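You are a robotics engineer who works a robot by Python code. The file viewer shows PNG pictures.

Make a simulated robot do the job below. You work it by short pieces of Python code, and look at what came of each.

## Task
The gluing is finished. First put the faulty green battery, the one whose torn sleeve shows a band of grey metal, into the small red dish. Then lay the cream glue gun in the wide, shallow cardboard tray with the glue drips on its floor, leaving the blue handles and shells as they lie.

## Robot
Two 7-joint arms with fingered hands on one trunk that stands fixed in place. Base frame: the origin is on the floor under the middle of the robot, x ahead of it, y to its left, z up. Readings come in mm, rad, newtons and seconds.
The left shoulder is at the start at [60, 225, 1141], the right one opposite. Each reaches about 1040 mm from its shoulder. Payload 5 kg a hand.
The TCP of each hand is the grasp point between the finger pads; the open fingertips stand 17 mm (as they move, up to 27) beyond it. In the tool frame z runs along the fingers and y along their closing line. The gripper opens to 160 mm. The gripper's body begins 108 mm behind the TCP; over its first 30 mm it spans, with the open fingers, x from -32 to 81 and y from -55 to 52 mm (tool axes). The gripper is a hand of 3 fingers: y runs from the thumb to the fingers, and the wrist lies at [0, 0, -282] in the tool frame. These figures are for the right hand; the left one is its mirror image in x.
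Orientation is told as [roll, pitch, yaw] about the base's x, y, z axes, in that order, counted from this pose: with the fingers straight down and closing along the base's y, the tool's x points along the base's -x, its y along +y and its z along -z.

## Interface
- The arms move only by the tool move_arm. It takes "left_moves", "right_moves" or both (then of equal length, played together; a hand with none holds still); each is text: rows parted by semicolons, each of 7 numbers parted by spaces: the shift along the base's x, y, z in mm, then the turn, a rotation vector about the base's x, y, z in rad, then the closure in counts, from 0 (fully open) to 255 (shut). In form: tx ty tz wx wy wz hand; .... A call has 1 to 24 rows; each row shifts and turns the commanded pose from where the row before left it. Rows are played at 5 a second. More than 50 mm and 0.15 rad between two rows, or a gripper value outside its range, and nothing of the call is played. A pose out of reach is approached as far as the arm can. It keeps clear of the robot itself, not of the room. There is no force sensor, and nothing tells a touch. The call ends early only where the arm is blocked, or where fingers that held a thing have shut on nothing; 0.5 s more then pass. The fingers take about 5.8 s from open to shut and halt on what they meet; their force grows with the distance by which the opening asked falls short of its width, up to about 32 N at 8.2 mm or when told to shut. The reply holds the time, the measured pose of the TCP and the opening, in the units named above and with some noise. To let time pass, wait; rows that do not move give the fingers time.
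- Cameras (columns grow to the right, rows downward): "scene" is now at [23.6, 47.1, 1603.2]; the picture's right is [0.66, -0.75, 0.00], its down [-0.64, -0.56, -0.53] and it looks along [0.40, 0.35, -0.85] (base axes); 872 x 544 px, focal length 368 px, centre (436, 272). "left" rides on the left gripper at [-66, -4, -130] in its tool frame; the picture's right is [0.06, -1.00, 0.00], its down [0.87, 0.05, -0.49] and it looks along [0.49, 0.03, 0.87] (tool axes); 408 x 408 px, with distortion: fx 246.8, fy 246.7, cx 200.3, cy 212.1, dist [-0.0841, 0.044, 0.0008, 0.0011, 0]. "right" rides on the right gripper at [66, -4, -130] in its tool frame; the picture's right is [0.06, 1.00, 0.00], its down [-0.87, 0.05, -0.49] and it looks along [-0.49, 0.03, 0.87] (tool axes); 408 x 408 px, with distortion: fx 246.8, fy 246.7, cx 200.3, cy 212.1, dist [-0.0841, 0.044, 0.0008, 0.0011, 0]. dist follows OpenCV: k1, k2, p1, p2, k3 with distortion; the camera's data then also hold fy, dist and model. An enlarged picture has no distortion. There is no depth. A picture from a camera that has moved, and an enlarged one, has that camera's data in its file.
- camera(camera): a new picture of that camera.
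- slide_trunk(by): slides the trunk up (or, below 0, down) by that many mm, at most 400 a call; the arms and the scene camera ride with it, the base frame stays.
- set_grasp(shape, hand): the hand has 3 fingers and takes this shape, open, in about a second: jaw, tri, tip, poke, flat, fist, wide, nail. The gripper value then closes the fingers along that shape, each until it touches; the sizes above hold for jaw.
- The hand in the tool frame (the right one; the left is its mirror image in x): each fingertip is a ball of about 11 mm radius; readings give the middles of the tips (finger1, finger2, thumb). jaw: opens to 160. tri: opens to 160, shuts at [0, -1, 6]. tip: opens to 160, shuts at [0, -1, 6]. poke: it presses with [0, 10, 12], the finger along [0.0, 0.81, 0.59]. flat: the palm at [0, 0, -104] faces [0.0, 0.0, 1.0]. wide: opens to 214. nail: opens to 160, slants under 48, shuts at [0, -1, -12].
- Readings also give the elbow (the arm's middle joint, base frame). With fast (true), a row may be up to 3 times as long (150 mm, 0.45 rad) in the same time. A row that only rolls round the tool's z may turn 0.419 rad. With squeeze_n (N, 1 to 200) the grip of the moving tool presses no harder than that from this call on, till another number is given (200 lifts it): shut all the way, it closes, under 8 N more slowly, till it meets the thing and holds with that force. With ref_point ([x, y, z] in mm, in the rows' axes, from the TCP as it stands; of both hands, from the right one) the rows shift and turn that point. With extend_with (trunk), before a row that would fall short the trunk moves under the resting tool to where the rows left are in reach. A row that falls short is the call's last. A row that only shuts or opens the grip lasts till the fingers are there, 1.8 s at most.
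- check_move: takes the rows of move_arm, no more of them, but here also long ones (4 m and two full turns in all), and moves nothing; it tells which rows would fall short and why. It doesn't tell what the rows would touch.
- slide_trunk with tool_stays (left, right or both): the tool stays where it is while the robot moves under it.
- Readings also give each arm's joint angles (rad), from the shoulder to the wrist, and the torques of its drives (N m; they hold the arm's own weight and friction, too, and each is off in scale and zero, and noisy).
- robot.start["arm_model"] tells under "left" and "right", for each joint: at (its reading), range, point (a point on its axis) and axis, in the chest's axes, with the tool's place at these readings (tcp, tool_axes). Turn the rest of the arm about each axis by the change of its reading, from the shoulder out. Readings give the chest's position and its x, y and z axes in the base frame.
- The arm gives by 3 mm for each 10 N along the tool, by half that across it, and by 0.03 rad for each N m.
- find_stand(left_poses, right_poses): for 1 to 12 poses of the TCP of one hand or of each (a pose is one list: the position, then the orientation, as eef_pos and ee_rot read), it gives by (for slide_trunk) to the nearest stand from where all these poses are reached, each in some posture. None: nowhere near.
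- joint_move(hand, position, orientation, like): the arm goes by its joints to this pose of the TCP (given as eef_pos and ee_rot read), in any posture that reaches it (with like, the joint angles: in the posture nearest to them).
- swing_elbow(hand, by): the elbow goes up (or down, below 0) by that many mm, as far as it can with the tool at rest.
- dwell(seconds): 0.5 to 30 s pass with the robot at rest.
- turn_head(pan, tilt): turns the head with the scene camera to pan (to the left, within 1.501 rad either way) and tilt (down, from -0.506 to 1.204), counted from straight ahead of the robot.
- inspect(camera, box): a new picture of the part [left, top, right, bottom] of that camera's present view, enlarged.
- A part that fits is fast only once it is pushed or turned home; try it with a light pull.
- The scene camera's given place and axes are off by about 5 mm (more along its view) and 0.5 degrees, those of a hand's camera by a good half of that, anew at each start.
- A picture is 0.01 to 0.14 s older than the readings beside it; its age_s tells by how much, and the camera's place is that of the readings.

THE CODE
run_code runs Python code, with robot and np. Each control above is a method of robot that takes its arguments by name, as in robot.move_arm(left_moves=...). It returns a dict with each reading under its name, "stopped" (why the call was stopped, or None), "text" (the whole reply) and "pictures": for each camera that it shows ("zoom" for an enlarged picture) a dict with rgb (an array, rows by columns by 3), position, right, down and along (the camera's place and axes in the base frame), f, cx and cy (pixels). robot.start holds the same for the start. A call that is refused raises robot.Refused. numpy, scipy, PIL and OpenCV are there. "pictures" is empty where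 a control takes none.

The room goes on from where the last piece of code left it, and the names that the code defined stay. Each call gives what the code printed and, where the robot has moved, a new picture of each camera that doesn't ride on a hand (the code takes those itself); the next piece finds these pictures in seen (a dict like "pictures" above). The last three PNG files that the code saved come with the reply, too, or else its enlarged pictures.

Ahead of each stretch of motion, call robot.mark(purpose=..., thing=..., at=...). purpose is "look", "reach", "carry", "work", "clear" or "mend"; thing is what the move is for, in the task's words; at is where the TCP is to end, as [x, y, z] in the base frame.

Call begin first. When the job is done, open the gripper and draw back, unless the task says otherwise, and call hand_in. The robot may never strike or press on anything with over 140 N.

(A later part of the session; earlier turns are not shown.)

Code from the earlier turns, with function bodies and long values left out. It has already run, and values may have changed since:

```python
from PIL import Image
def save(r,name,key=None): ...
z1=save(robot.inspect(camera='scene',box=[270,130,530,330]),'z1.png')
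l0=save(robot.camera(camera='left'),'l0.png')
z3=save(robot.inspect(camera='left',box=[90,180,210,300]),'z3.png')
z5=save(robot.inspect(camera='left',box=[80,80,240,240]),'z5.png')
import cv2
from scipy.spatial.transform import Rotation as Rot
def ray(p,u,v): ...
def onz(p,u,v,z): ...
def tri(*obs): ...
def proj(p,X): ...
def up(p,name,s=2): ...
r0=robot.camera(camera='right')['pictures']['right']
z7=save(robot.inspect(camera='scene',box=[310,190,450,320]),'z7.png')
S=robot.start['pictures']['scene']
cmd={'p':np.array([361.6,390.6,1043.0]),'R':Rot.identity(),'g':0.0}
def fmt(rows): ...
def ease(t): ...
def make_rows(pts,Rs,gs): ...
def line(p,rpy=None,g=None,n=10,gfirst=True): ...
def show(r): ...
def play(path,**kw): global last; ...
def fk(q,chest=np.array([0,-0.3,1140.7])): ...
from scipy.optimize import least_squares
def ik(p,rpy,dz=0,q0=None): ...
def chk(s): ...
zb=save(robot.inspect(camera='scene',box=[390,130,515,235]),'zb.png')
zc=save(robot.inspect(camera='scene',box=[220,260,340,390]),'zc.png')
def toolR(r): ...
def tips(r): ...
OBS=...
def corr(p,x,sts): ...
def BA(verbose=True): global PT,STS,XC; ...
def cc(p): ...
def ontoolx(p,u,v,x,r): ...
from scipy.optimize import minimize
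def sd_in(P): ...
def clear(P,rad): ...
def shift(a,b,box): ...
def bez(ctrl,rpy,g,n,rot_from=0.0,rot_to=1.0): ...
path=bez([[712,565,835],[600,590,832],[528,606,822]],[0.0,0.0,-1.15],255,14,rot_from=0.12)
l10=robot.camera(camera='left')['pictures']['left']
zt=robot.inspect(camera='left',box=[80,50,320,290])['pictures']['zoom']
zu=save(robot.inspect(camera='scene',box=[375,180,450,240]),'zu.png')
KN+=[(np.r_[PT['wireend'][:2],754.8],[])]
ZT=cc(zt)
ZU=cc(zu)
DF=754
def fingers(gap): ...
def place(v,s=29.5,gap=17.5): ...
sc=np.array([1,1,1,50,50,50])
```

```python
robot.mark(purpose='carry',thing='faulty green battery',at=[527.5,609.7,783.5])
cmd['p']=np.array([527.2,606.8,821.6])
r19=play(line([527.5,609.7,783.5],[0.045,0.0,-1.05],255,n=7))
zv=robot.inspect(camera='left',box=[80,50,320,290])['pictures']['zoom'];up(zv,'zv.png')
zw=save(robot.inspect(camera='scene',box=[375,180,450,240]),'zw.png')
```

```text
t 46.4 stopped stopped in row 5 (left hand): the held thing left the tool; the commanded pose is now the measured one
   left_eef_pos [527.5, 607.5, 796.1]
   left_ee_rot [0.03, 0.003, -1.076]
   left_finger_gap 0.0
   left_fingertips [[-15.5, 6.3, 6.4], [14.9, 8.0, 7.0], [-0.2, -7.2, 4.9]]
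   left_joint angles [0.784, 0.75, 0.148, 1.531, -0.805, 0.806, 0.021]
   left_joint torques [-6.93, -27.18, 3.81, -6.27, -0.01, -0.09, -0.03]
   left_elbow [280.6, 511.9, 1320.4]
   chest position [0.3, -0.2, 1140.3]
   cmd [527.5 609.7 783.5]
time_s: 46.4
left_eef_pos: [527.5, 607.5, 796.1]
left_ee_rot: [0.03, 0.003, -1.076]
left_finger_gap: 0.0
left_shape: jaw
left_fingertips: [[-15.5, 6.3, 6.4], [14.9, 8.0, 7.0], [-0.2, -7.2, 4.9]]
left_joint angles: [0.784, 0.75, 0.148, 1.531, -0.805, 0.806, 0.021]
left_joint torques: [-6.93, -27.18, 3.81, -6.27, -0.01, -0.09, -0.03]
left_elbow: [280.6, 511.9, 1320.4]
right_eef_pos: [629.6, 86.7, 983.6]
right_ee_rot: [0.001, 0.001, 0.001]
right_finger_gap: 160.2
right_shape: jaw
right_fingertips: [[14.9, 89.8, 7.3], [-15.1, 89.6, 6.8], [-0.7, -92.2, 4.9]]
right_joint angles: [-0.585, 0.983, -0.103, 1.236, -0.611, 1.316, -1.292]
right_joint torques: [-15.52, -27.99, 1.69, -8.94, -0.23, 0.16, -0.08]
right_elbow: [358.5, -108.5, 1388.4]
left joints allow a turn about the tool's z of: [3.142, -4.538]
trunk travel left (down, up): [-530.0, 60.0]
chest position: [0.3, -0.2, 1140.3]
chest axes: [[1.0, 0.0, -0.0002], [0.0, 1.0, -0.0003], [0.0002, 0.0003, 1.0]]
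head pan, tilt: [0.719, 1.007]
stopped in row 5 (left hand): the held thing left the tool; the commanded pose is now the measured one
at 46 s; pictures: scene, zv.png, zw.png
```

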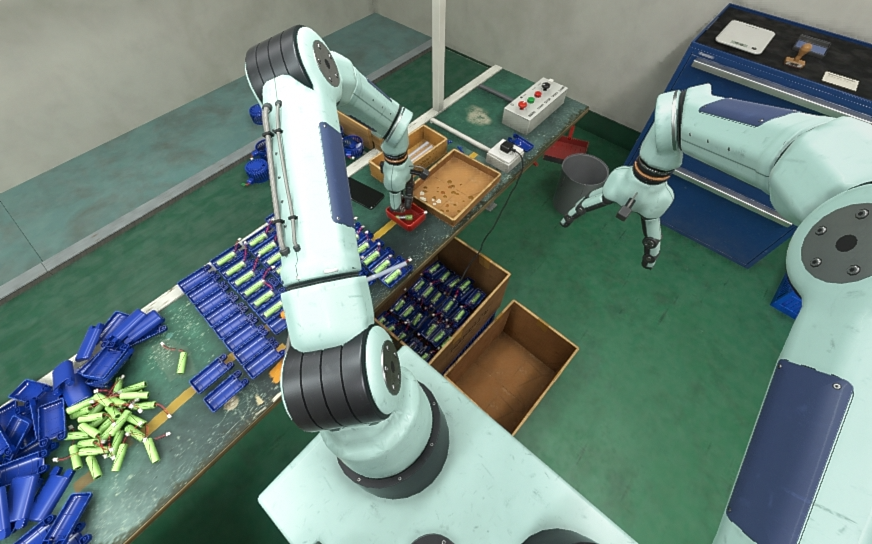

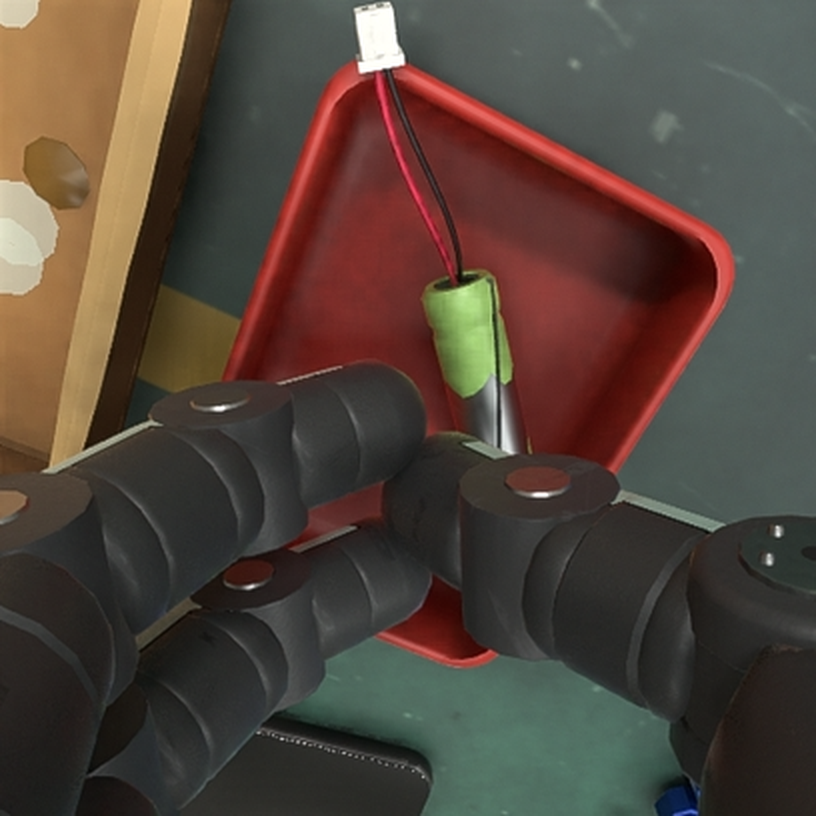

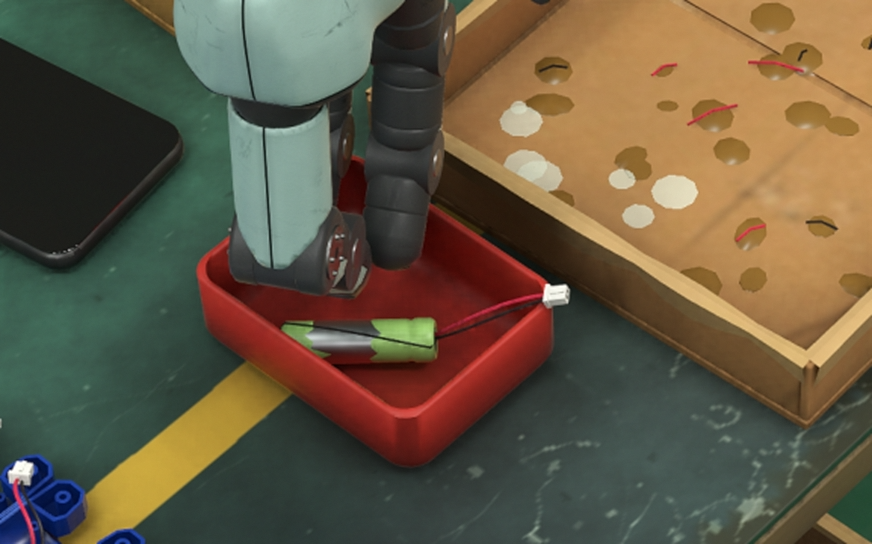

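```python
cmd['p']=np.array(r19['left_eef_pos']);cmd['R']=Rot.from_euler('xyz',r19['left_ee_rot'])
zv['cam']='l';zv['st']='l11';zw['cam']='s';zw['st']='s0'
ZV=cc(zv);ZW=cc(zw)
print('front',tri((ZV,459/2,281/2),(ZW,436,340)),'conn',tri((ZV,378/2,36/2),(ZW,557,294)),'band',tri((ZV,495/2,378/2),(ZW,375,336)))
Z3=cc(z3);ZC=cc(zc);Z7=cc(z7);Z5=cc(z5)
print('nozzle',tri((ZC,447,229),(Z3,80,296)))
print({n:PT[n] for n in ('stickend','stickroot','screw')})
def ortho(p,z,x0,x1,y0,y1,s=3):
    xs=np.arange(x0,x1,1/s);ys=np.arange(y1,y0,-1/s)
    X,Y=np.meshgrid(xs,ys);D=np.stack([X,Y,np.full_like(X,z)],-1)-p['position']
    zz=D@p['along'];x=D@p['right']/zz;y=D@p['down']/zz
    if 'dist' in p:
        k1,k2,p1,p2,k3=p['dist'];r2=x*x+y*y;k=1+k1*r2+k2*r2*r2
        x,y=x*k+2*p1*x*y+p2*(r2+2*x*x),y*k+p1*(r2+2*y*y)+2*p2*x*y
    im=cv2.remap(p['rgb'],(p['cx']+p['f']*x).astype(np.float32),(p['cy']+p['f']*y).astype(np.float32),cv2.INTER_CUBIC)
    ov=im.copy()
    for gx in range(int(np.ceil(x0/20))*20,int(x1),20):
        cv2.line(ov,(int((gx-x0)*s),0),(int((gx-x0)*s),im.shape[0]),(255,255,0),1)
    for gy in range(int(np.ceil(y0/20))*20,int(y1),20):
        cv2.line(ov,(0,int((y1-gy)*s)),(im.shape[1],int((y1-gy)*s)),(255,255,0),1)
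    im=cv2.addWeighted(im,.75,ov,.25,0)
    for gx in range(int(np.ceil(x0/20))*20,int(x1),20): cv2.putText(im,str(gx),(int((gx-x0)*s)+2,12),0,.4,(255,255,0),1)
    for gy in range(int(np.ceil(y0/20))*20,int(y1),20): cv2.putText(im,str(gy),(2,int((y1-gy)*s)-2),0,.4,(255,255,0),1)
    return im
Image.fromarray(ortho(Z3,790,50,270,380,620,4)).save('o1.png')
up(z3,'z3b.png')
```

```text
front (array([534.1, 575.9, 765.7]), [1.0, 1.0]) conn (array([562.3, 547.1, 784.9]), [0.8, 0.8]) band (array([519.8, 588.9, 770.2]), [0.5, 0.5])
nozzle (array([ 85.5, 591.7, 784.4]), [0.4, 0.4])
{'stickend': array([387.4, 460.3, 798.3]), 'stickroot': array([234.2, 525.5, 791.6]), 'screw': array([202.6, 521.6, 803.8])}
at 46 s; pictures: o1.png, z3b.png
```

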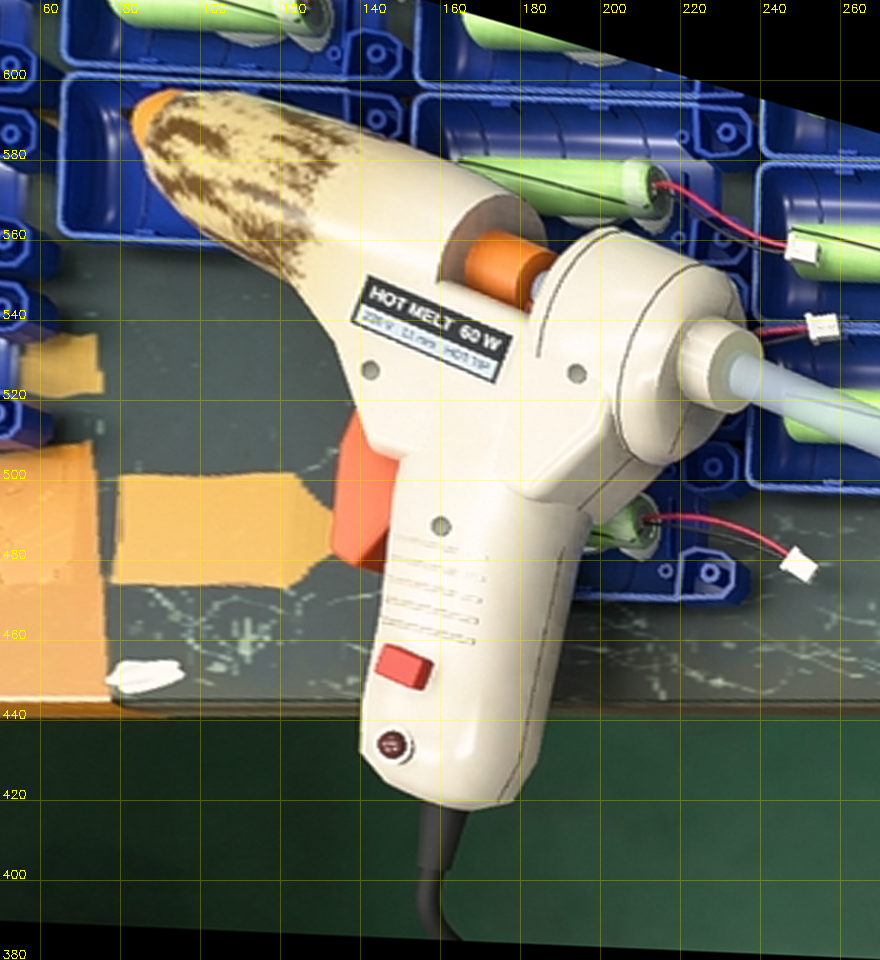

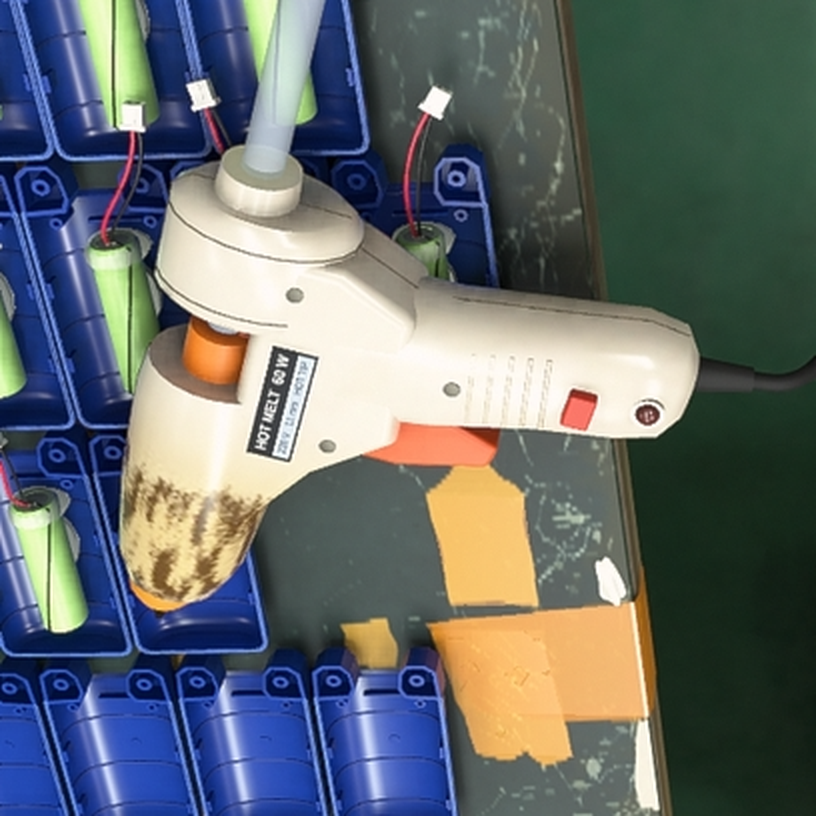

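```python
def chk_poses(L,g=140):
    rows=make_rows([np.array(p,float) for p,_ in L],[Rot.from_euler('xyz',r) for _,r in L],[g]*len(L))
    print(robot.check_move(left_moves=fmt(rows))['text'].split('\n')[0])
for pit in (-0.14,-0.17,-0.2):
  for rol in (0.0,0.05):
    g=[rol,pit,-1.745];t=[rol+0.05,pit,-1.745+0.56]
    print(pit,rol,end=' ')
    chk_poses([([500,600,870],[0,0,-1.1]),([165,474,870],g),([166,458,792],g),([166,458,850],g),([400,470,890],g),([750,534,860],t),([750,534,780],t)])
```

```text
-0.14 0.0 every row is in reach
-0.14 0.05 every row is in reach
-0.17 0.0 every row is in reach
-0.17 0.05 every row is in reach
-0.2 0.0 every row is in reach
-0.2 0.05 every row is in reach
at 46 s; pictures: scene
```

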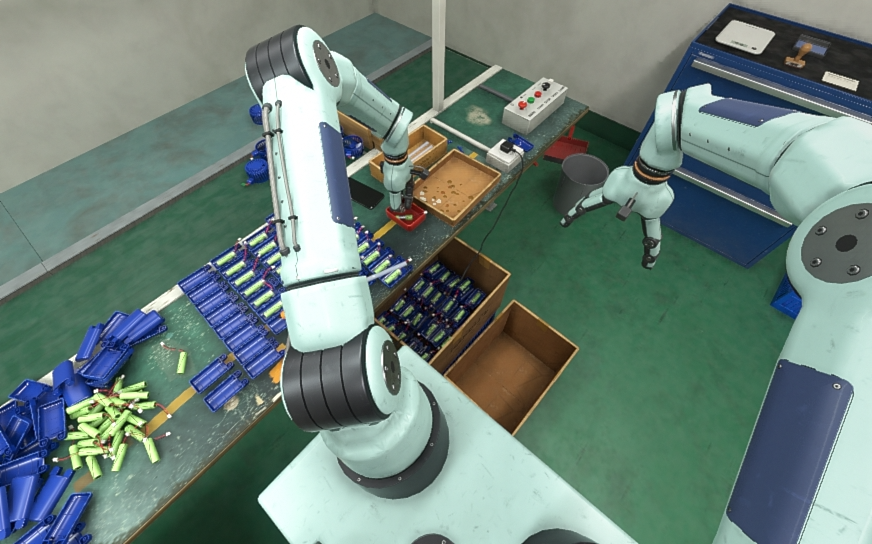

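```python
robot.mark(purpose='reach',thing='cream glue gun',at=[166,458,792])
P,Rs,G=bez([[527,607,900],[260,500,905],[168,472,865]],[0.02,-0.17,-1.745],135,18,rot_from=0.1,rot_to=0.9)
G[0]=G[1]=255
print(robot.check_move(left_moves=fmt(make_rows(P,Rs,G)))['text'])
r20=play((P,Rs,G),squeeze_n=200)
l12=robot.camera(camera='left')['pictures']['left'];up(l12,'l12.png');l12['cam']='l';l12['st']='l12'
zx=robot.inspect(camera='left',box=[90,70,320,300])['pictures']['zoom'];up(zx,'zx.png');zx['cam']='l';zx['st']='l12'
zy=save(robot.inspect(camera='scene',box=[365,140,525,260]),'zy.png');zy['cam']='s';zy['st']='s0'
```

```text
every row is in reach
left fingertips at the last pose, as now bent (base frame): [[171.0, 456.0, 862.0], [177.0, 485.0, 857.0], [162.0, 473.0, 861.0]]
t 50.7 stopped None
   left_eef_pos [168.3, 472.9, 864.9]
   left_ee_rot [0.024, -0.171, -1.749]
   left_finger_gap 75.8
   left_fingertips [[-15.0, 48.3, 5.9], [14.7, 47.8, 6.1], [-0.3, -49.3, 4.5]]
   left_joint angles [1.443, 0.143, 0.265, 2.498, -0.429, 0.415, -1.169]
   left_joint torques [-0.7, -15.01, 1.3, -2.27, 0.07, 0.12, -0.07]
   left_elbow [82.2, 445.6, 1477.5]
   chest position [0.2, -0.4, 1140.3]
   cmd [168. 472. 865.]
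at 51 s; pictures: scene, l12.png, zx.png, zy.png
```

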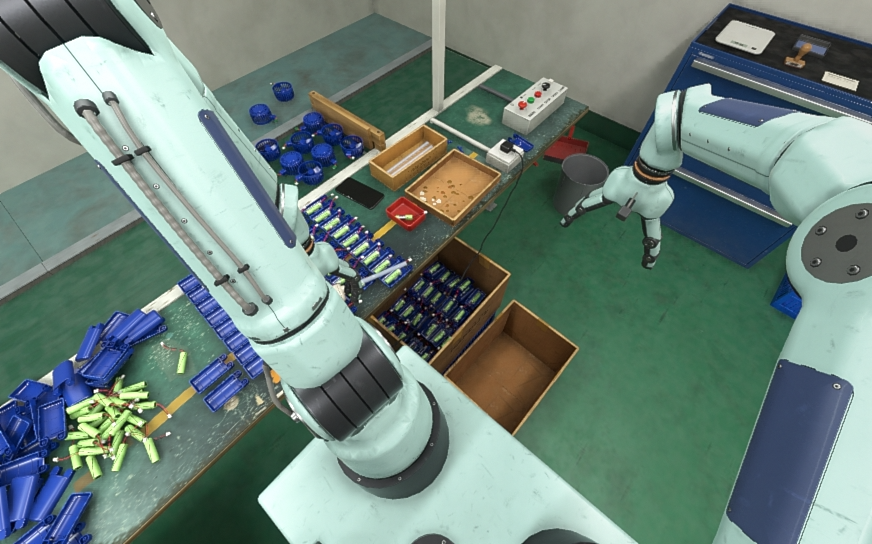

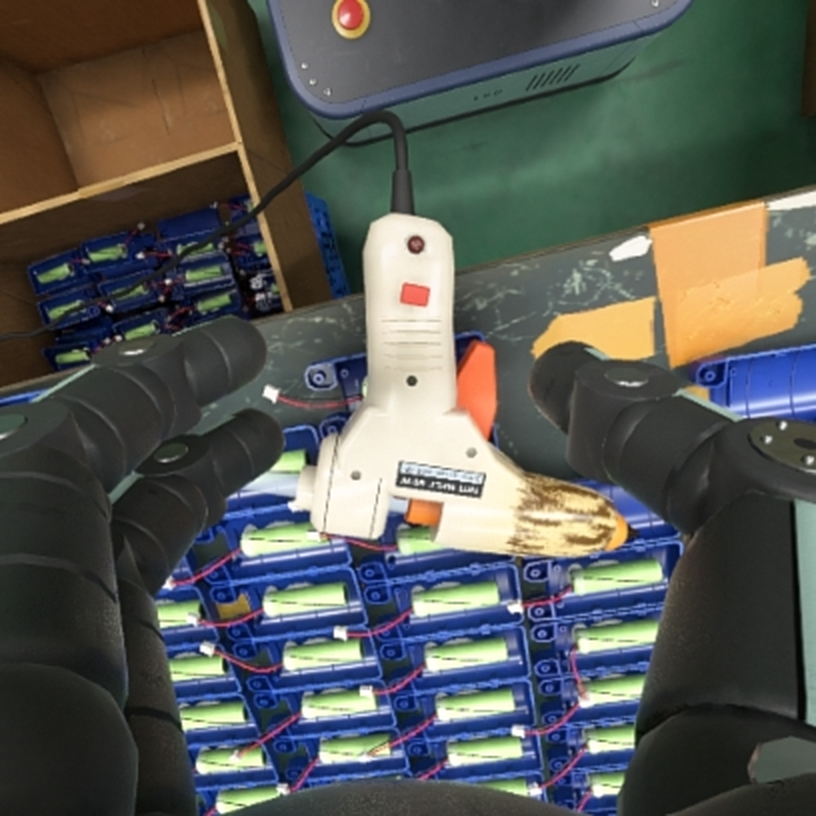

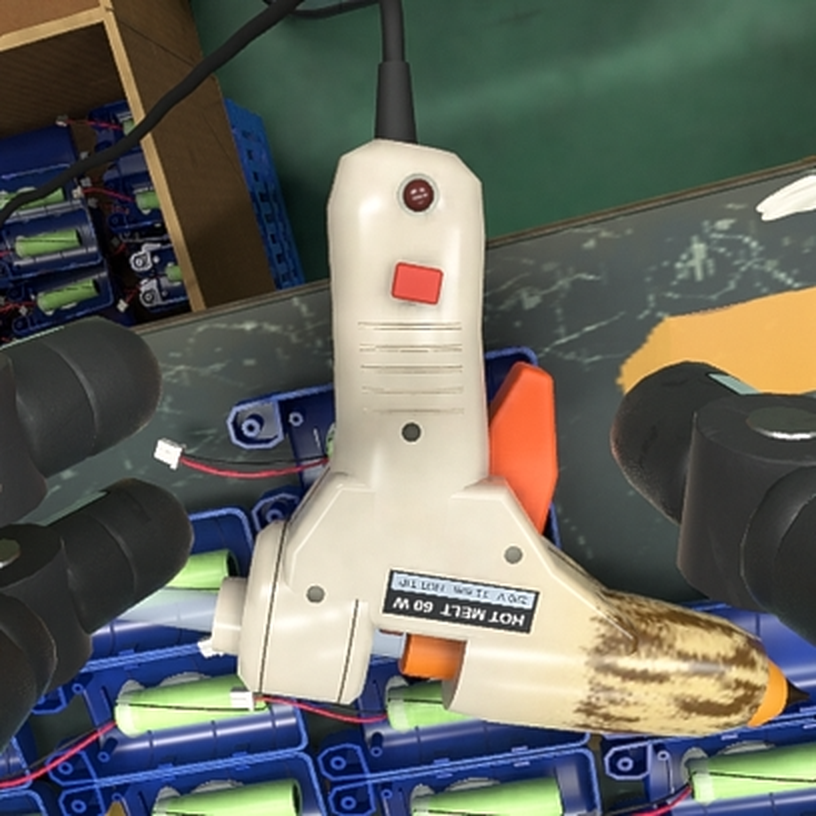

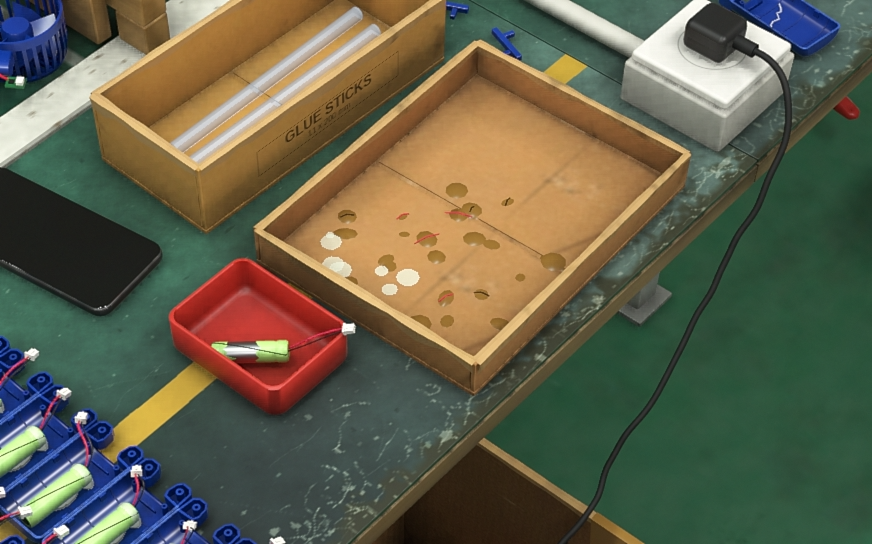

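```python
OBS['screw'].append((zx,315/2,594/2))
OBS['screw2']=[(z3,452/2,389/2),(zx,411/2,432/2)]
OBS['screw3']=[(z3,327/2,446/2),(zx,513/2,554/2)]
OBS['led']=[(z3,647/2,413/2),(zx,418/2,193/2)]
OBS['switch']=[(z3,577/2,412/2),(zx,417/2,284/2)]
OBS['relief0']=[(z3,698/2,373/2),(zx,395/2,140/2)]
OBS['relief1']=[(z3,753/2,380/2),(zx,394/2,62/2)]
OBS['connA']=[(z3,434/2,102/2),(zx,168/2,453/2),(z7,353,464)]
OBS['holeA']=[(z3,456/2,174/2),(zx,252/2,426/2),(z7,326,497)]
OBS['tip']=[(zc,425,240),(zx,808/2,696/2)]
OBS['lab1']=[(z3,317/2,356/2),(zx,390/2,570/2)]
OBS['lab2']=[(z3,246/2,452/2),(zx,530/2,633/2)]
OBS['tapetip']=[(z3,454/2,605/2),(l12,654/2,297/2)]
del OBS['tapetip']
BA(False)
for n in ('screw','screw2','screw3','led','switch','relief0','relief1','connA','holeA','tip','lab1','lab2','stickroot','stickend','holelast','drip4'):
    print(n,PT[n],[round(float(np.linalg.norm(proj(cc(p),PT[n])-[u,v])),1) for p,u,v in OBS[n]])
ZX=cc(zx)
Image.fromarray(ortho(ZX,787,50,270,380,620,4)).save('o2.png')
for z in (783,787,791):
    print(z,[onz(ZX,u/2,v/2,z)[:2] for u,v in [(328,210),(331,300),(335,400),(483,200),(482,300),(488,400),(518,363),(552,377),(492,410)]])
ZY=cc(zy)
print('tray',[onz(ZY,u,v,783.8) for u,v in [(262,229),(477,46),(682,155),(474,357)]])
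```

```text
cost 18.145800192461785 scene [ 0.9 -4.6  6.1] [3.5 7.  4.8] hand [0.5 2.8 2.3] [ 0.3 -0.7  0.9]
screw [203.2 522.2 803.4] [0.9, 0.3, 0.3]
screw2 [168.8 485.8 801.4] [0.5, 0.4]
screw3 [150.7 524.  800. ] [0.1, 0.1]
led [154.8 433.  797.9] [0.5, 0.3]
switch [159.5 452.  802.1] [0.0, 0.0]
relief0 [157.5 419.6 783.2] [0.7, 0.5]
relief1 [153.8 403.6 783.1] [0.1, 0.0]
connA [240.9 484.3 769.5] [0.3, 0.3, 0.7]
holeA [216.1 483.  764.3] [0.2, 0.3, 0.9]
tip [ 74.1 596.4 781.6] [0.9, 0.4]
lab1 [182.5 520.3 802.2] [0.2, 0.2]
lab2 [150.6 547.  800.9] [0.0, 0.0]
stickroot [235.  525.8 791.7] [0.3, 0.1]
stickend [388.  460.7 798.2] [0.9, 0.4, 0.9]
holelast [402.9 459.8 766.2] [0.6, 0.5, 0.5]
drip4 [642.3 564.6 757.3] [1.1, 0.2, 0.3, 0.5, 0.5, 0.5]
783 [array([177.3, 431.3]), array([182.1, 452.4]), array([187.8, 477.6]), array([139.8, 438. ]), array([144.9, 461.2]), array([148.5, 486.8]), array([139., 479.]), array([131.1, 484.6]), array([148. , 489.7])]
787 [array([176.8, 431.4]), array([181.6, 452. ]), array([187.2, 476.8]), array([140.1, 437.9]), array([145. , 460.8]), array([148.6, 485.9]), array([139.3, 478.2]), array([131.6, 483.7]), array([148.1, 488.7])]
791 [array([176.4, 431.4]), array([181.1, 451.7]), array([186.6, 476.1]), array([140.4, 437.9]), array([145.2, 460.3]), array([148.7, 484.9]), array([139.6, 477.4]), array([132. , 482.8]), array([148.2, 487.7])]
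tray [array([591.7, 650.8, 783.8]), array([831.1, 658.8, 783.8]), array([836.4, 478. , 783.8]), array([598.1, 471. , 783.8])]
at 51 s; pictures: o2.png
```

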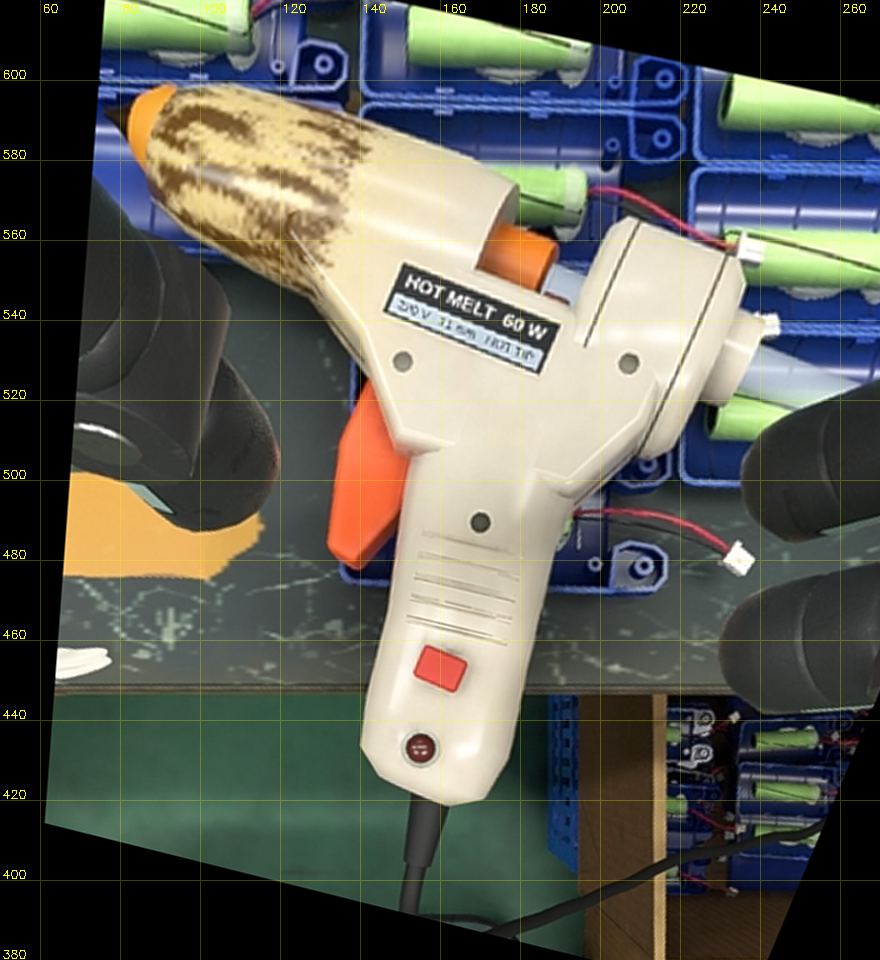

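```python
cmd['p']=np.array([168.2,472.5,865.0]);cmd['R']=Rot.from_euler('xyz',[0.022,-0.17,-1.747])
robot.mark(purpose='reach',thing='cream glue gun',at=[163.8,459,789.5])
path=line([163.8,459,789.5],[0.05,-0.16,-1.768],165,n=8)
print(robot.check_move(left_moves=fmt(make_rows(*path))+'; 0 0 30 0 0 0 255; 0 0 30 0 0 0 255; 30 0 30 0 0 0 255')['text'])
r21=play(path)
l13=robot.camera(camera='left')['pictures']['left'];l13['cam']='l';l13['st']='l13'
g1=robot.inspect(camera='left',box=[70,70,340,340])['pictures']['zoom'];up(g1,'g1.png');g1['cam']='l';g1['st']='l13'
print(tips(r21))
for n in ('screw','screw2','screw3','led','switch','relief0'): print(n,2*proj(cc(g1),PT[n]))
```

```text
every row is in reach
left fingertips at the last pose, as now bent (base frame): [[238.0, 435.0, 878.0], [244.0, 464.0, 873.0], [145.0, 468.0, 872.0]]
t 52.8 stopped None
   left_eef_pos [162.7, 460.2, 789.7]
   left_ee_rot [0.05, -0.159, -1.769]
   left_finger_gap 56.1
   left_fingertips [[-14.8, 38.8, 6.1], [14.4, 39.3, 6.6], [0.6, -40.1, 5.2]]
   left_joint angles [1.262, 0.372, 0.021, 2.525, -0.688, 0.094, -0.806]
   left_joint torques [-1.54, -16.63, 0.92, 0.12, 0.1, 0.1, -0.08]
   left_elbow [114.0, 512.0, 1422.3]
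   chest position [0.2, -0.3, 1140.6]
   cmd [163.8 459.  789.5]
[array([198. , 437.5, 787.9]), array([204.2, 465.6, 782.9]), array([123.6, 467.5, 782.5])]
screw [285.6 715.1]
screw2 [396.8 534.9]
screw3 [525.2 670.6]
led [399.4 247.7]
switch [399.8 362.7]
relief0 [372.1 171.6]
at 53 s; pictures: scene, g1.png
```

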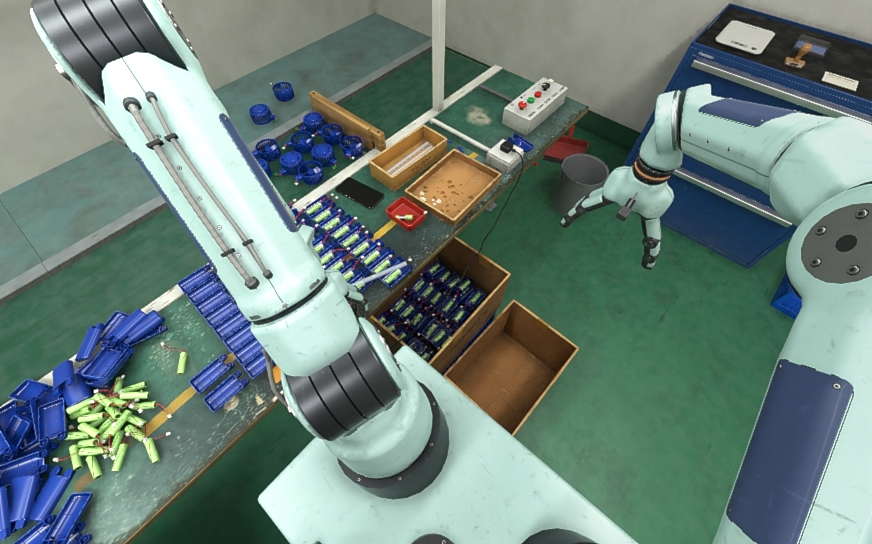

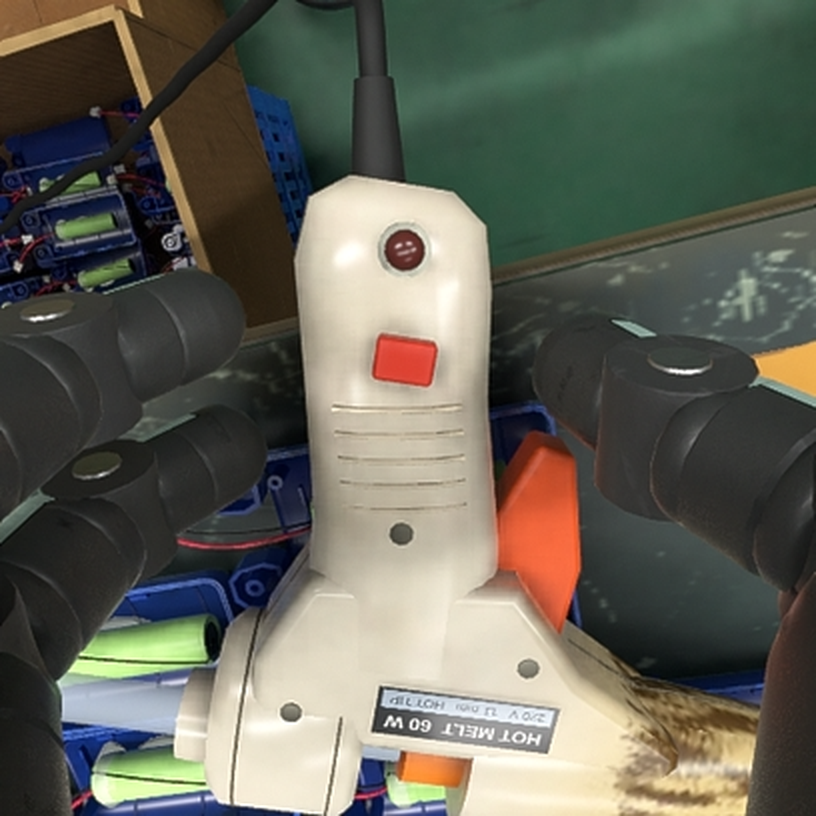

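```python
p1=cmd['p']+[0.2,-2.0,-0.3]
r22=play(([p1,p1,p1],[cmd['R']]*3,[255]*3),squeeze_n=200)
g2=robot.inspect(camera='left',box=[70,70,340,340])['pictures']['zoom'];up(g2,'g2.png');g2['cam']='l';g2['st']='l14'
s2=save(robot.inspect(camera='scene',box=[310,190,450,320]),'s2.png')
print(tips(r22))
```

```text
t 53.9 stopped None
   left_eef_pos [163.6, 458.1, 789.8]
   left_ee_rot [0.05, -0.159, -1.769]
   left_finger_gap 33.6
   left_fingertips [[-15.5, 30.1, 5.6], [15.7, 29.1, 6.6], [-0.2, -29.4, 6.4]]
   left_joint angles [1.246, 0.374, 0.009, 2.529, -0.688, 0.087, -0.799]
   left_joint torques [-1.18, -17.58, 1.12, 0.26, 0.09, 0.24, -0.1]
   left_elbow [119.5, 507.4, 1422.2]
   chest position [0.2, -0.3, 1140.6]
   cmd [164.  457.  789.2]
[array([190.2, 436.5, 788.2]), array([195.3, 466.7, 782.2]), array([134.8, 462.4, 782.1])]
at 54 s; pictures: scene, g2.png, s2.png
```

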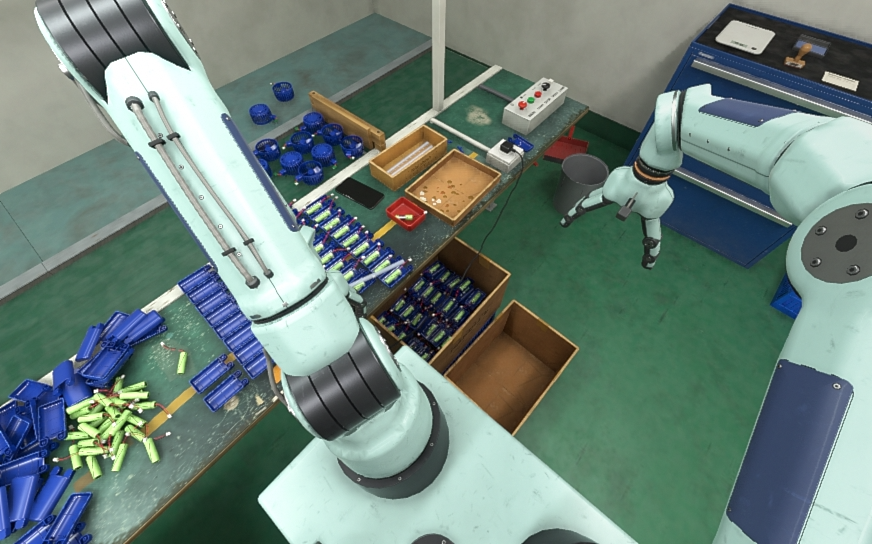

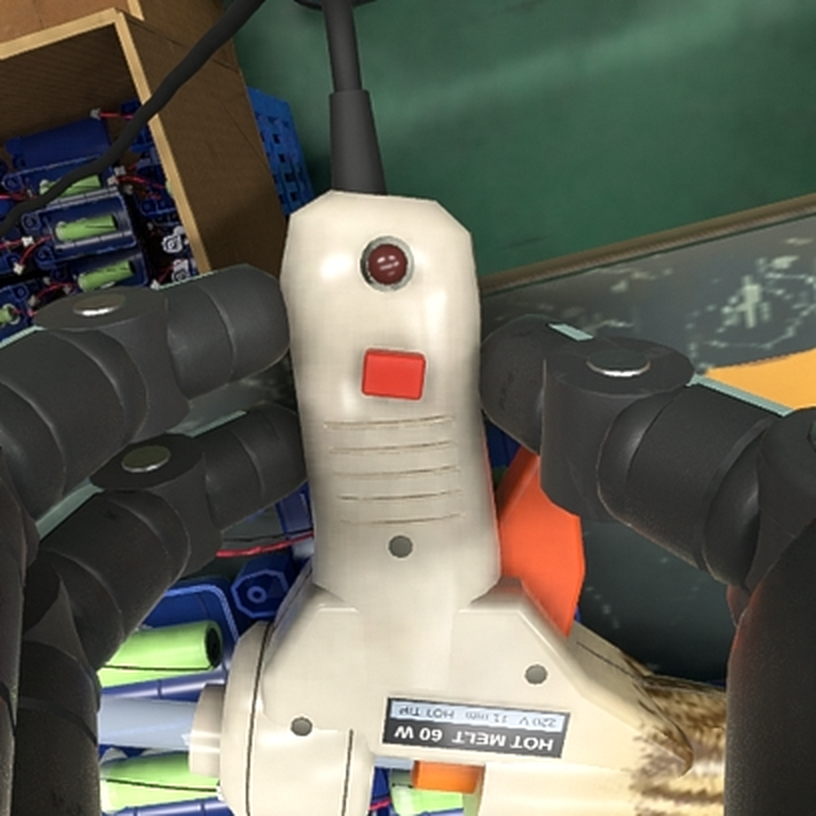

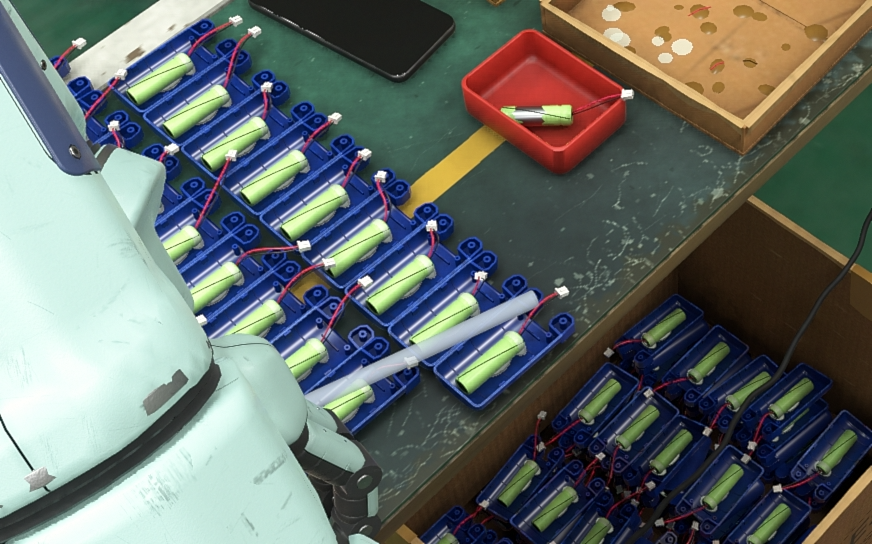

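```python
robot.mark(purpose='carry',thing='cream glue gun',at=[752,534,778])
r23=play(line(cmd['p']+[0,0,32],None,255,n=7))
g3=robot.inspect(camera='left',box=[70,70,340,340])['pictures']['zoom'];up(g3,'g3.png');g3['cam']='l';g3['st']='l15'
l15=robot.camera(camera='left')['pictures']['left'];up(l15,'l15.png');l15['cam']='l';l15['st']='l15'
s3=save(robot.inspect(camera='scene',box=[310,190,450,320]),'s3.png')
GB=[(178,116,210,148),(178,170,216,204),(165,205,232,285),(190,346,288,384)]
print([shift(g2,g3,b) for b in GB])
```

```text
t 56.1 stopped None
   left_eef_pos [162.9, 456.7, 821.9]
   left_ee_rot [0.049, -0.163, -1.77]
   left_finger_gap 34.8
   left_fingertips [[-15.0, 28.9, 6.1], [14.8, 29.2, 6.8], [-0.1, -25.4, 3.4]]
   left_joint angles [1.405, 0.271, 0.194, 2.546, -0.625, 0.211, -0.918]
   left_joint torques [-0.58, -16.81, 1.49, -0.82, 0.2, 0.2, -0.16]
   left_elbow [93.4, 487.7, 1447.6]
   chest position [0.3, -0.1, 1140.6]
   cmd [164.  457.  821.2]
[(-1.75, 2.25, 0.87), (-2.25, 2.25, 0.98), (-2.25, 1.25, 0.89), (-3.0, -2.5, 0.85)]
at 56 s; pictures: scene, g3.png, l15.png, s3.png
```

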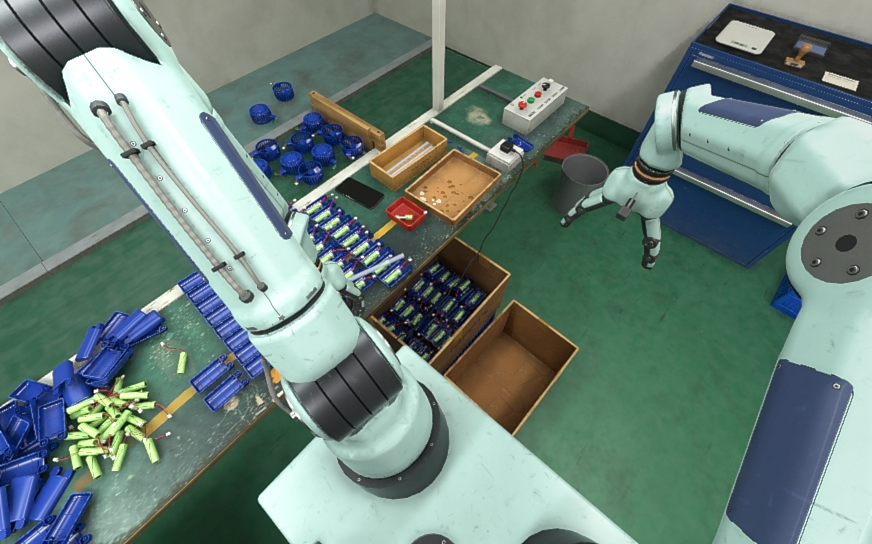

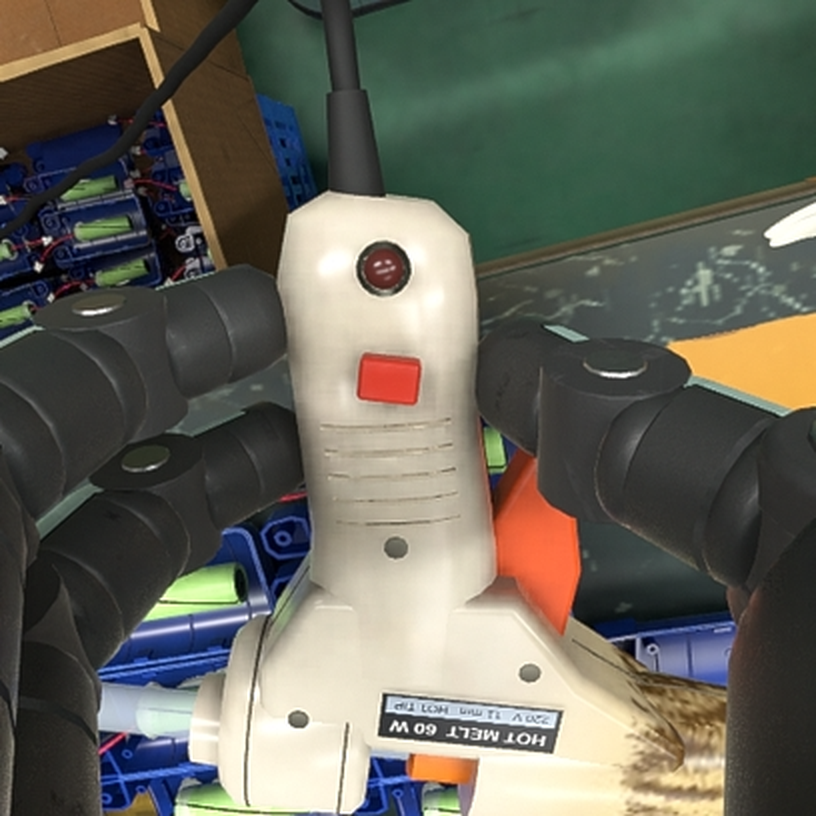

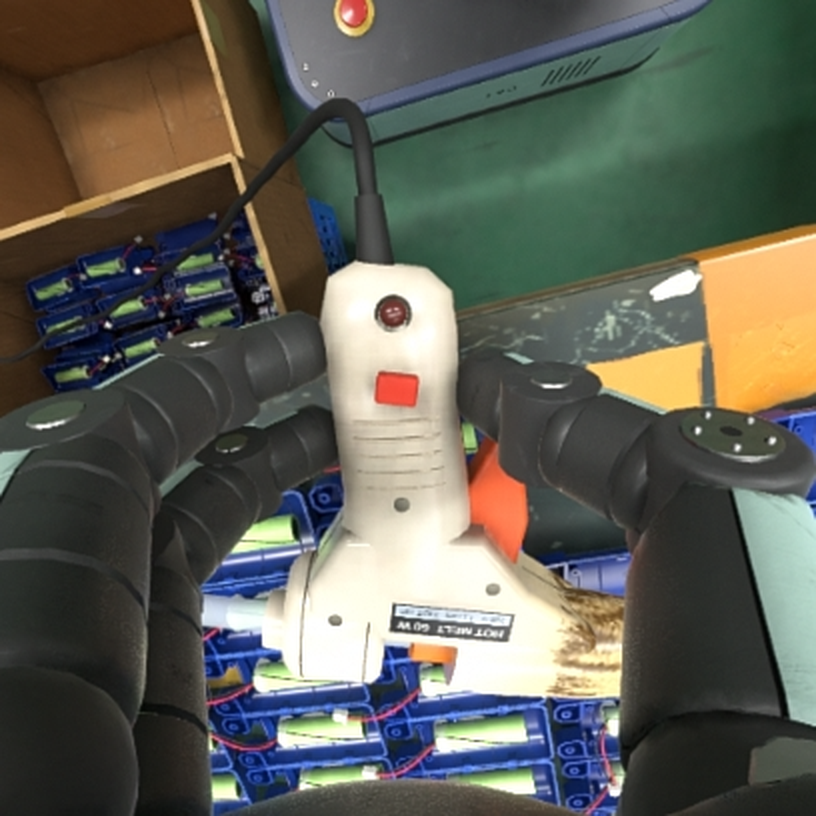

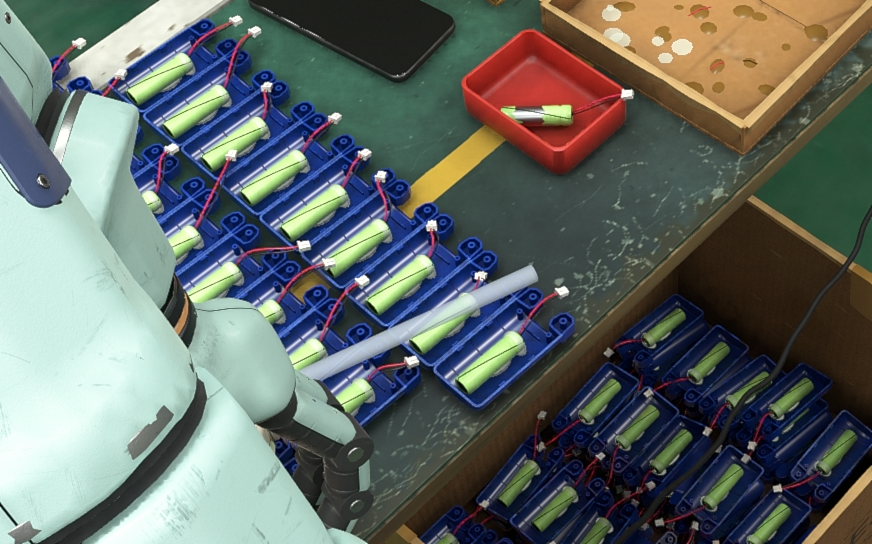

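```python
SS=cc(S);L0=cc(l0);Z1=cc(z1)
print('box corner',tri((Z1,734,392),(r0,567/2,303/2)))
print('box near corner',tri((cc(l12),238/2,146/2),(L0,236,130)))
def curve_tri(pa,A,pb,B):
    B=np.array(B,float);Bd=np.concatenate([np.linspace(B[i],B[i+1],30) for i in range(len(B)-1)])
    out=[]
    for u,v in A:
        c=[tri((pa,u,v),(pb,*b)) for b in Bd];i=int(np.argmin([x[1][0] for x in c]));out.append((c[i][0],c[i][1][0]))
    return out
for X,e in curve_tri(Z1,[(655,325),(625,368),(600,407),(570,440),(535,480),(505,520)],r0,[(692/2,330/2),(687/2,290/2),(692/2,220/2),(708/2,130/2),(718/2,80/2),(745/2,10/2)]): print('cord r',X,e)
for X,e in curve_tri(Z1,[(600,407),(570,440),(535,480),(505,520)],L0,[(205,0),(204,50),(201,90),(204,130),(207,160),(213,190),(215,220)]): print('cord l',X,e)
GP={n:PT[n].copy() for n in ('screw','screw2','screw3','led','switch','relief0','relief1','lab1','lab2','stickend','stickroot','tip')}
def gunpose(obs,x0=None):
    c=np.array([164,457,784.])
    def f(x):
        R=Rot.from_rotvec(x[3:])
        return np.concatenate([(proj(p,x[:3]+R.apply(GP[n]-c))-[u,v])*w for n,p,u,v,w in obs])
    s=least_squares(f,np.r_[c,0,0,0] if x0 is None else x0,x_scale=[1,1,1,.01,.01,.01]);print('res',np.abs(s.fun).max());return s.x
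s3['cam']='s';s3['st']='s0';G3=cc(g3)
gp=gunpose([(n,G3,u/2,v/2,1) for n,u,v in [('screw',297,718),('screw2',396,547),('screw3',529,673),('led',384,268),('switch',389,381),('relief1',348,90),('lab1',381,692),('lab2',556,754)]]+[('stickend',cc(s3),534,274,1)])
print(gp[:3],np.degrees(gp[3:]))
c0=np.array([164,457,784.])
for n in ('tip','stickend','relief1'): print(n,gp[:3]+Rot.from_rotvec(gp[3:]).apply(GP[n]-c0))
```

```text
box corner (array([714.9, 298.6, 518.1]), [1.6, 1.6])
box near corner (array([293.7, 304.2, 508.6]), [1.9, 1.9])
cord r [698.1 420.4 573.4] 0.1
cord r [644.7 422.9 533.7] 0.2
cord r [580.6 411.8 528.7] 0.2
cord r [531.2 418.5 503.1] 0.2
cord r [469.6 423.4 478.3] 0.1
cord r [408.1 422.6 474.2] 5.8
cord l [522.3 373.6 642.5] 0.2
cord l [475.1 377.2 626.4] 0.3
cord l [422.7 384.  597.7] 0.1
cord l [374.5 387.  566.7] 0.2
res 1.6638642835578707
[166.4 457.1 815.8] [-2.6  1.8  2.4]
tip [ 70.5 592.4 810.1]
stickend [390.3 470.7 822.4]
relief1 [158.5 403.3 817.6]
at 56 s; pictures: none, as the robot has not moved
```

```python
OUT=np.array([(74,596.4),(93,598.5),(105,599),(130,594),(160,583),(179,573),(207,565),(232,557),(236,550),(240,538),(231,519),(217,506),(190,492),(187,478),(177,430),(171,420.5),(162,419),(157,403),(150.5,404.5),(145,425),(140,434),(145,461),(132,484),(135,508),(142,526),(128,545),(100,563),(86,580)],float)
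TY=np.radians(1.85);T0=np.array([598,471.]);TW,TH=240,180
def R2(a): return np.array([[np.cos(a),-np.sin(a)],[np.sin(a),np.cos(a)]])
for al in (25,30,33,36,40,44,48):
    A=R2(np.radians(al)-TY);O=(OUT-c0[:2])@A.T
    sh=np.array([11-O[:,0].min(),TH-8-O[:,1].max()]);O=O+sh
    tip=O[0];se=(GP['stickend'][:2]-c0[:2])@A.T+sh;d=(se-tip)/np.linalg.norm(se-tip)
    cross=min((TW-tip[0])/d[0],(TH-5-tip[1])/d[1] if d[1]>0 else 1e9)
    rel=(GP['relief1'][:2]-c0[:2])@A.T+sh;cd=A@np.array([np.cos(np.radians(-102)),np.sin(np.radians(-102))])
    print(al,'grip',T0+R2(TY)@sh,'cross',round(cross),'cord room',round(rel[1]/-cd[1]),'stick end',T0+R2(TY)@se,'xmax',O[:,0].max().round())
ZY=cc(zy)
print('sticks box top corner',onz(cc(zb),408,44,806),'pipe',onz(ZY,635,45,765),onz(ZY,560,5,765),'socket',[onz(ZY,u,v,797) for u,v in [(624,66),(727,112),(793,55)]],'blue bit',onz(ZY,506,42,756))
```

```text
25 grip [744.8 529.1] cross 229 cord room 0 stick end [946.2 627.1] xmax 187.0
30 grip [752.4 527.8] cross 230 cord room 0 stick end [944.5 642.9] xmax 186.0
33 grip [756.4 527.4] cross 231 cord room 0 stick end [942.2 652.4] xmax 185.0
36 grip [760.  527.3] cross 233 cord room 1 stick end [939.  661.9] xmax 190.0
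40 grip [764.1 527.7] cross 237 cord room 3 stick end [933.3 674.5] xmax 196.0
44 grip [767.5 528.7] cross 242 cord room 7 stick end [926.  686.9] xmax 202.0
48 grip [770.1 530.3] cross 232 cord room 11 stick end [917.2 699.2] xmax 208.0
sticks box top corner [838.6 696.3 806. ] pipe [928.5 583.7 765. ] [928.1 654.7 765. ] socket [array([870.6, 555.8, 797. ]), array([879.4, 472.4, 797. ]), array([960.2, 470.7, 797. ])] blue bit [876.4 665.7 756. ]
at 56 s; pictures: none, as the robot has not moved
```

```python
def zmid(x,y): return 781.6+0.0614*(x-74.1)+0.0199*(y-596.4)
def P3(x,y): return np.array([x,y,zmid(x,y)])
ax=(GP['stickend']-GP['tip']);ax/=np.linalg.norm(ax)
SUP=[P3(125,575),GP['tip']+ax*242,P3(158,425)]
def gun_target(al,xy,hs):
    def f(x):
        R=Rot.from_rotvec([x[1],x[2],0])*Rot.from_euler('z',np.radians(al))
        return [x[0]+R.apply(p-c0)[2]-h for p,h in zip(SUP,hs)]
    x=least_squares(f,[775,0,0]).x
    return np.r_[xy,x[0]],Rot.from_rotvec([x[1],x[2],0])*Rot.from_euler('z',np.radians(al))
def hand_for(gt,gp,r):
    D=gt[1]*Rot.from_rotvec(gp[3:]).inv()
    Rh=D*Rot.from_euler('xyz',r['left_ee_rot']);ph=gt[0]+D.apply(np.array(r['left_eef_pos'])-gp[:3])
    return ph,Rh
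def wd(p,R): return np.linalg.norm(p+R.apply([0,0,282])-[60,225,1141])
for al,xy in ((41,(763,530)),(45,(766,531))):
  for hs in ((774,788,771),(774,793,771),(774,798,772),(774,798,776)):
    ph,Rh=hand_for(gun_target(al,xy,hs),gp,r23)
    print(al,hs,ph,[round(float(x),3) for x in Rh.as_euler('xyz')],round(wd(ph,Rh)),round(wd(ph+[0,0,50],Rh)),end=' ')
    chk_poses([([200,460,875],cmd['R'].as_euler('xyz')),(ph+[0,0,60],Rh.as_euler('xyz')),(ph+[0,0,-4],Rh.as_euler('xyz'))],255)
```

```text
41 (774, 788, 771) [760.5 526.9 778.4] [0.103, -0.081, -1.103] 737 734 every row is in reach
41 (774, 793, 771) [760.4 526.8 778.7] [0.133, -0.066, -1.105] 729 725 every row is in reach
41 (774, 798, 772) [760.2 526.7 779.8] [0.161, -0.058, -1.107] 721 717 every row is in reach
41 (774, 798, 776) [760.2 526.8 782.8] [0.156, -0.09, -1.108] 722 718 every row is in reach
45 (774, 788, 771) [763.7 527.8 778.4] [0.103, -0.081, -1.033] 739 735 every row is in reach
45 (774, 793, 771) [763.6 527.6 778.7] [0.133, -0.066, -1.035] 731 727 every row is in reach
45 (774, 798, 772) [763.5 527.5 779.8] [0.161, -0.058, -1.038] 724 720 every row is in reach
45 (774, 798, 776) [763.4 527.6 782.8] [0.156, -0.09, -1.038] 724 720 every row is in reach
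at 56 s; pictures: scene
```

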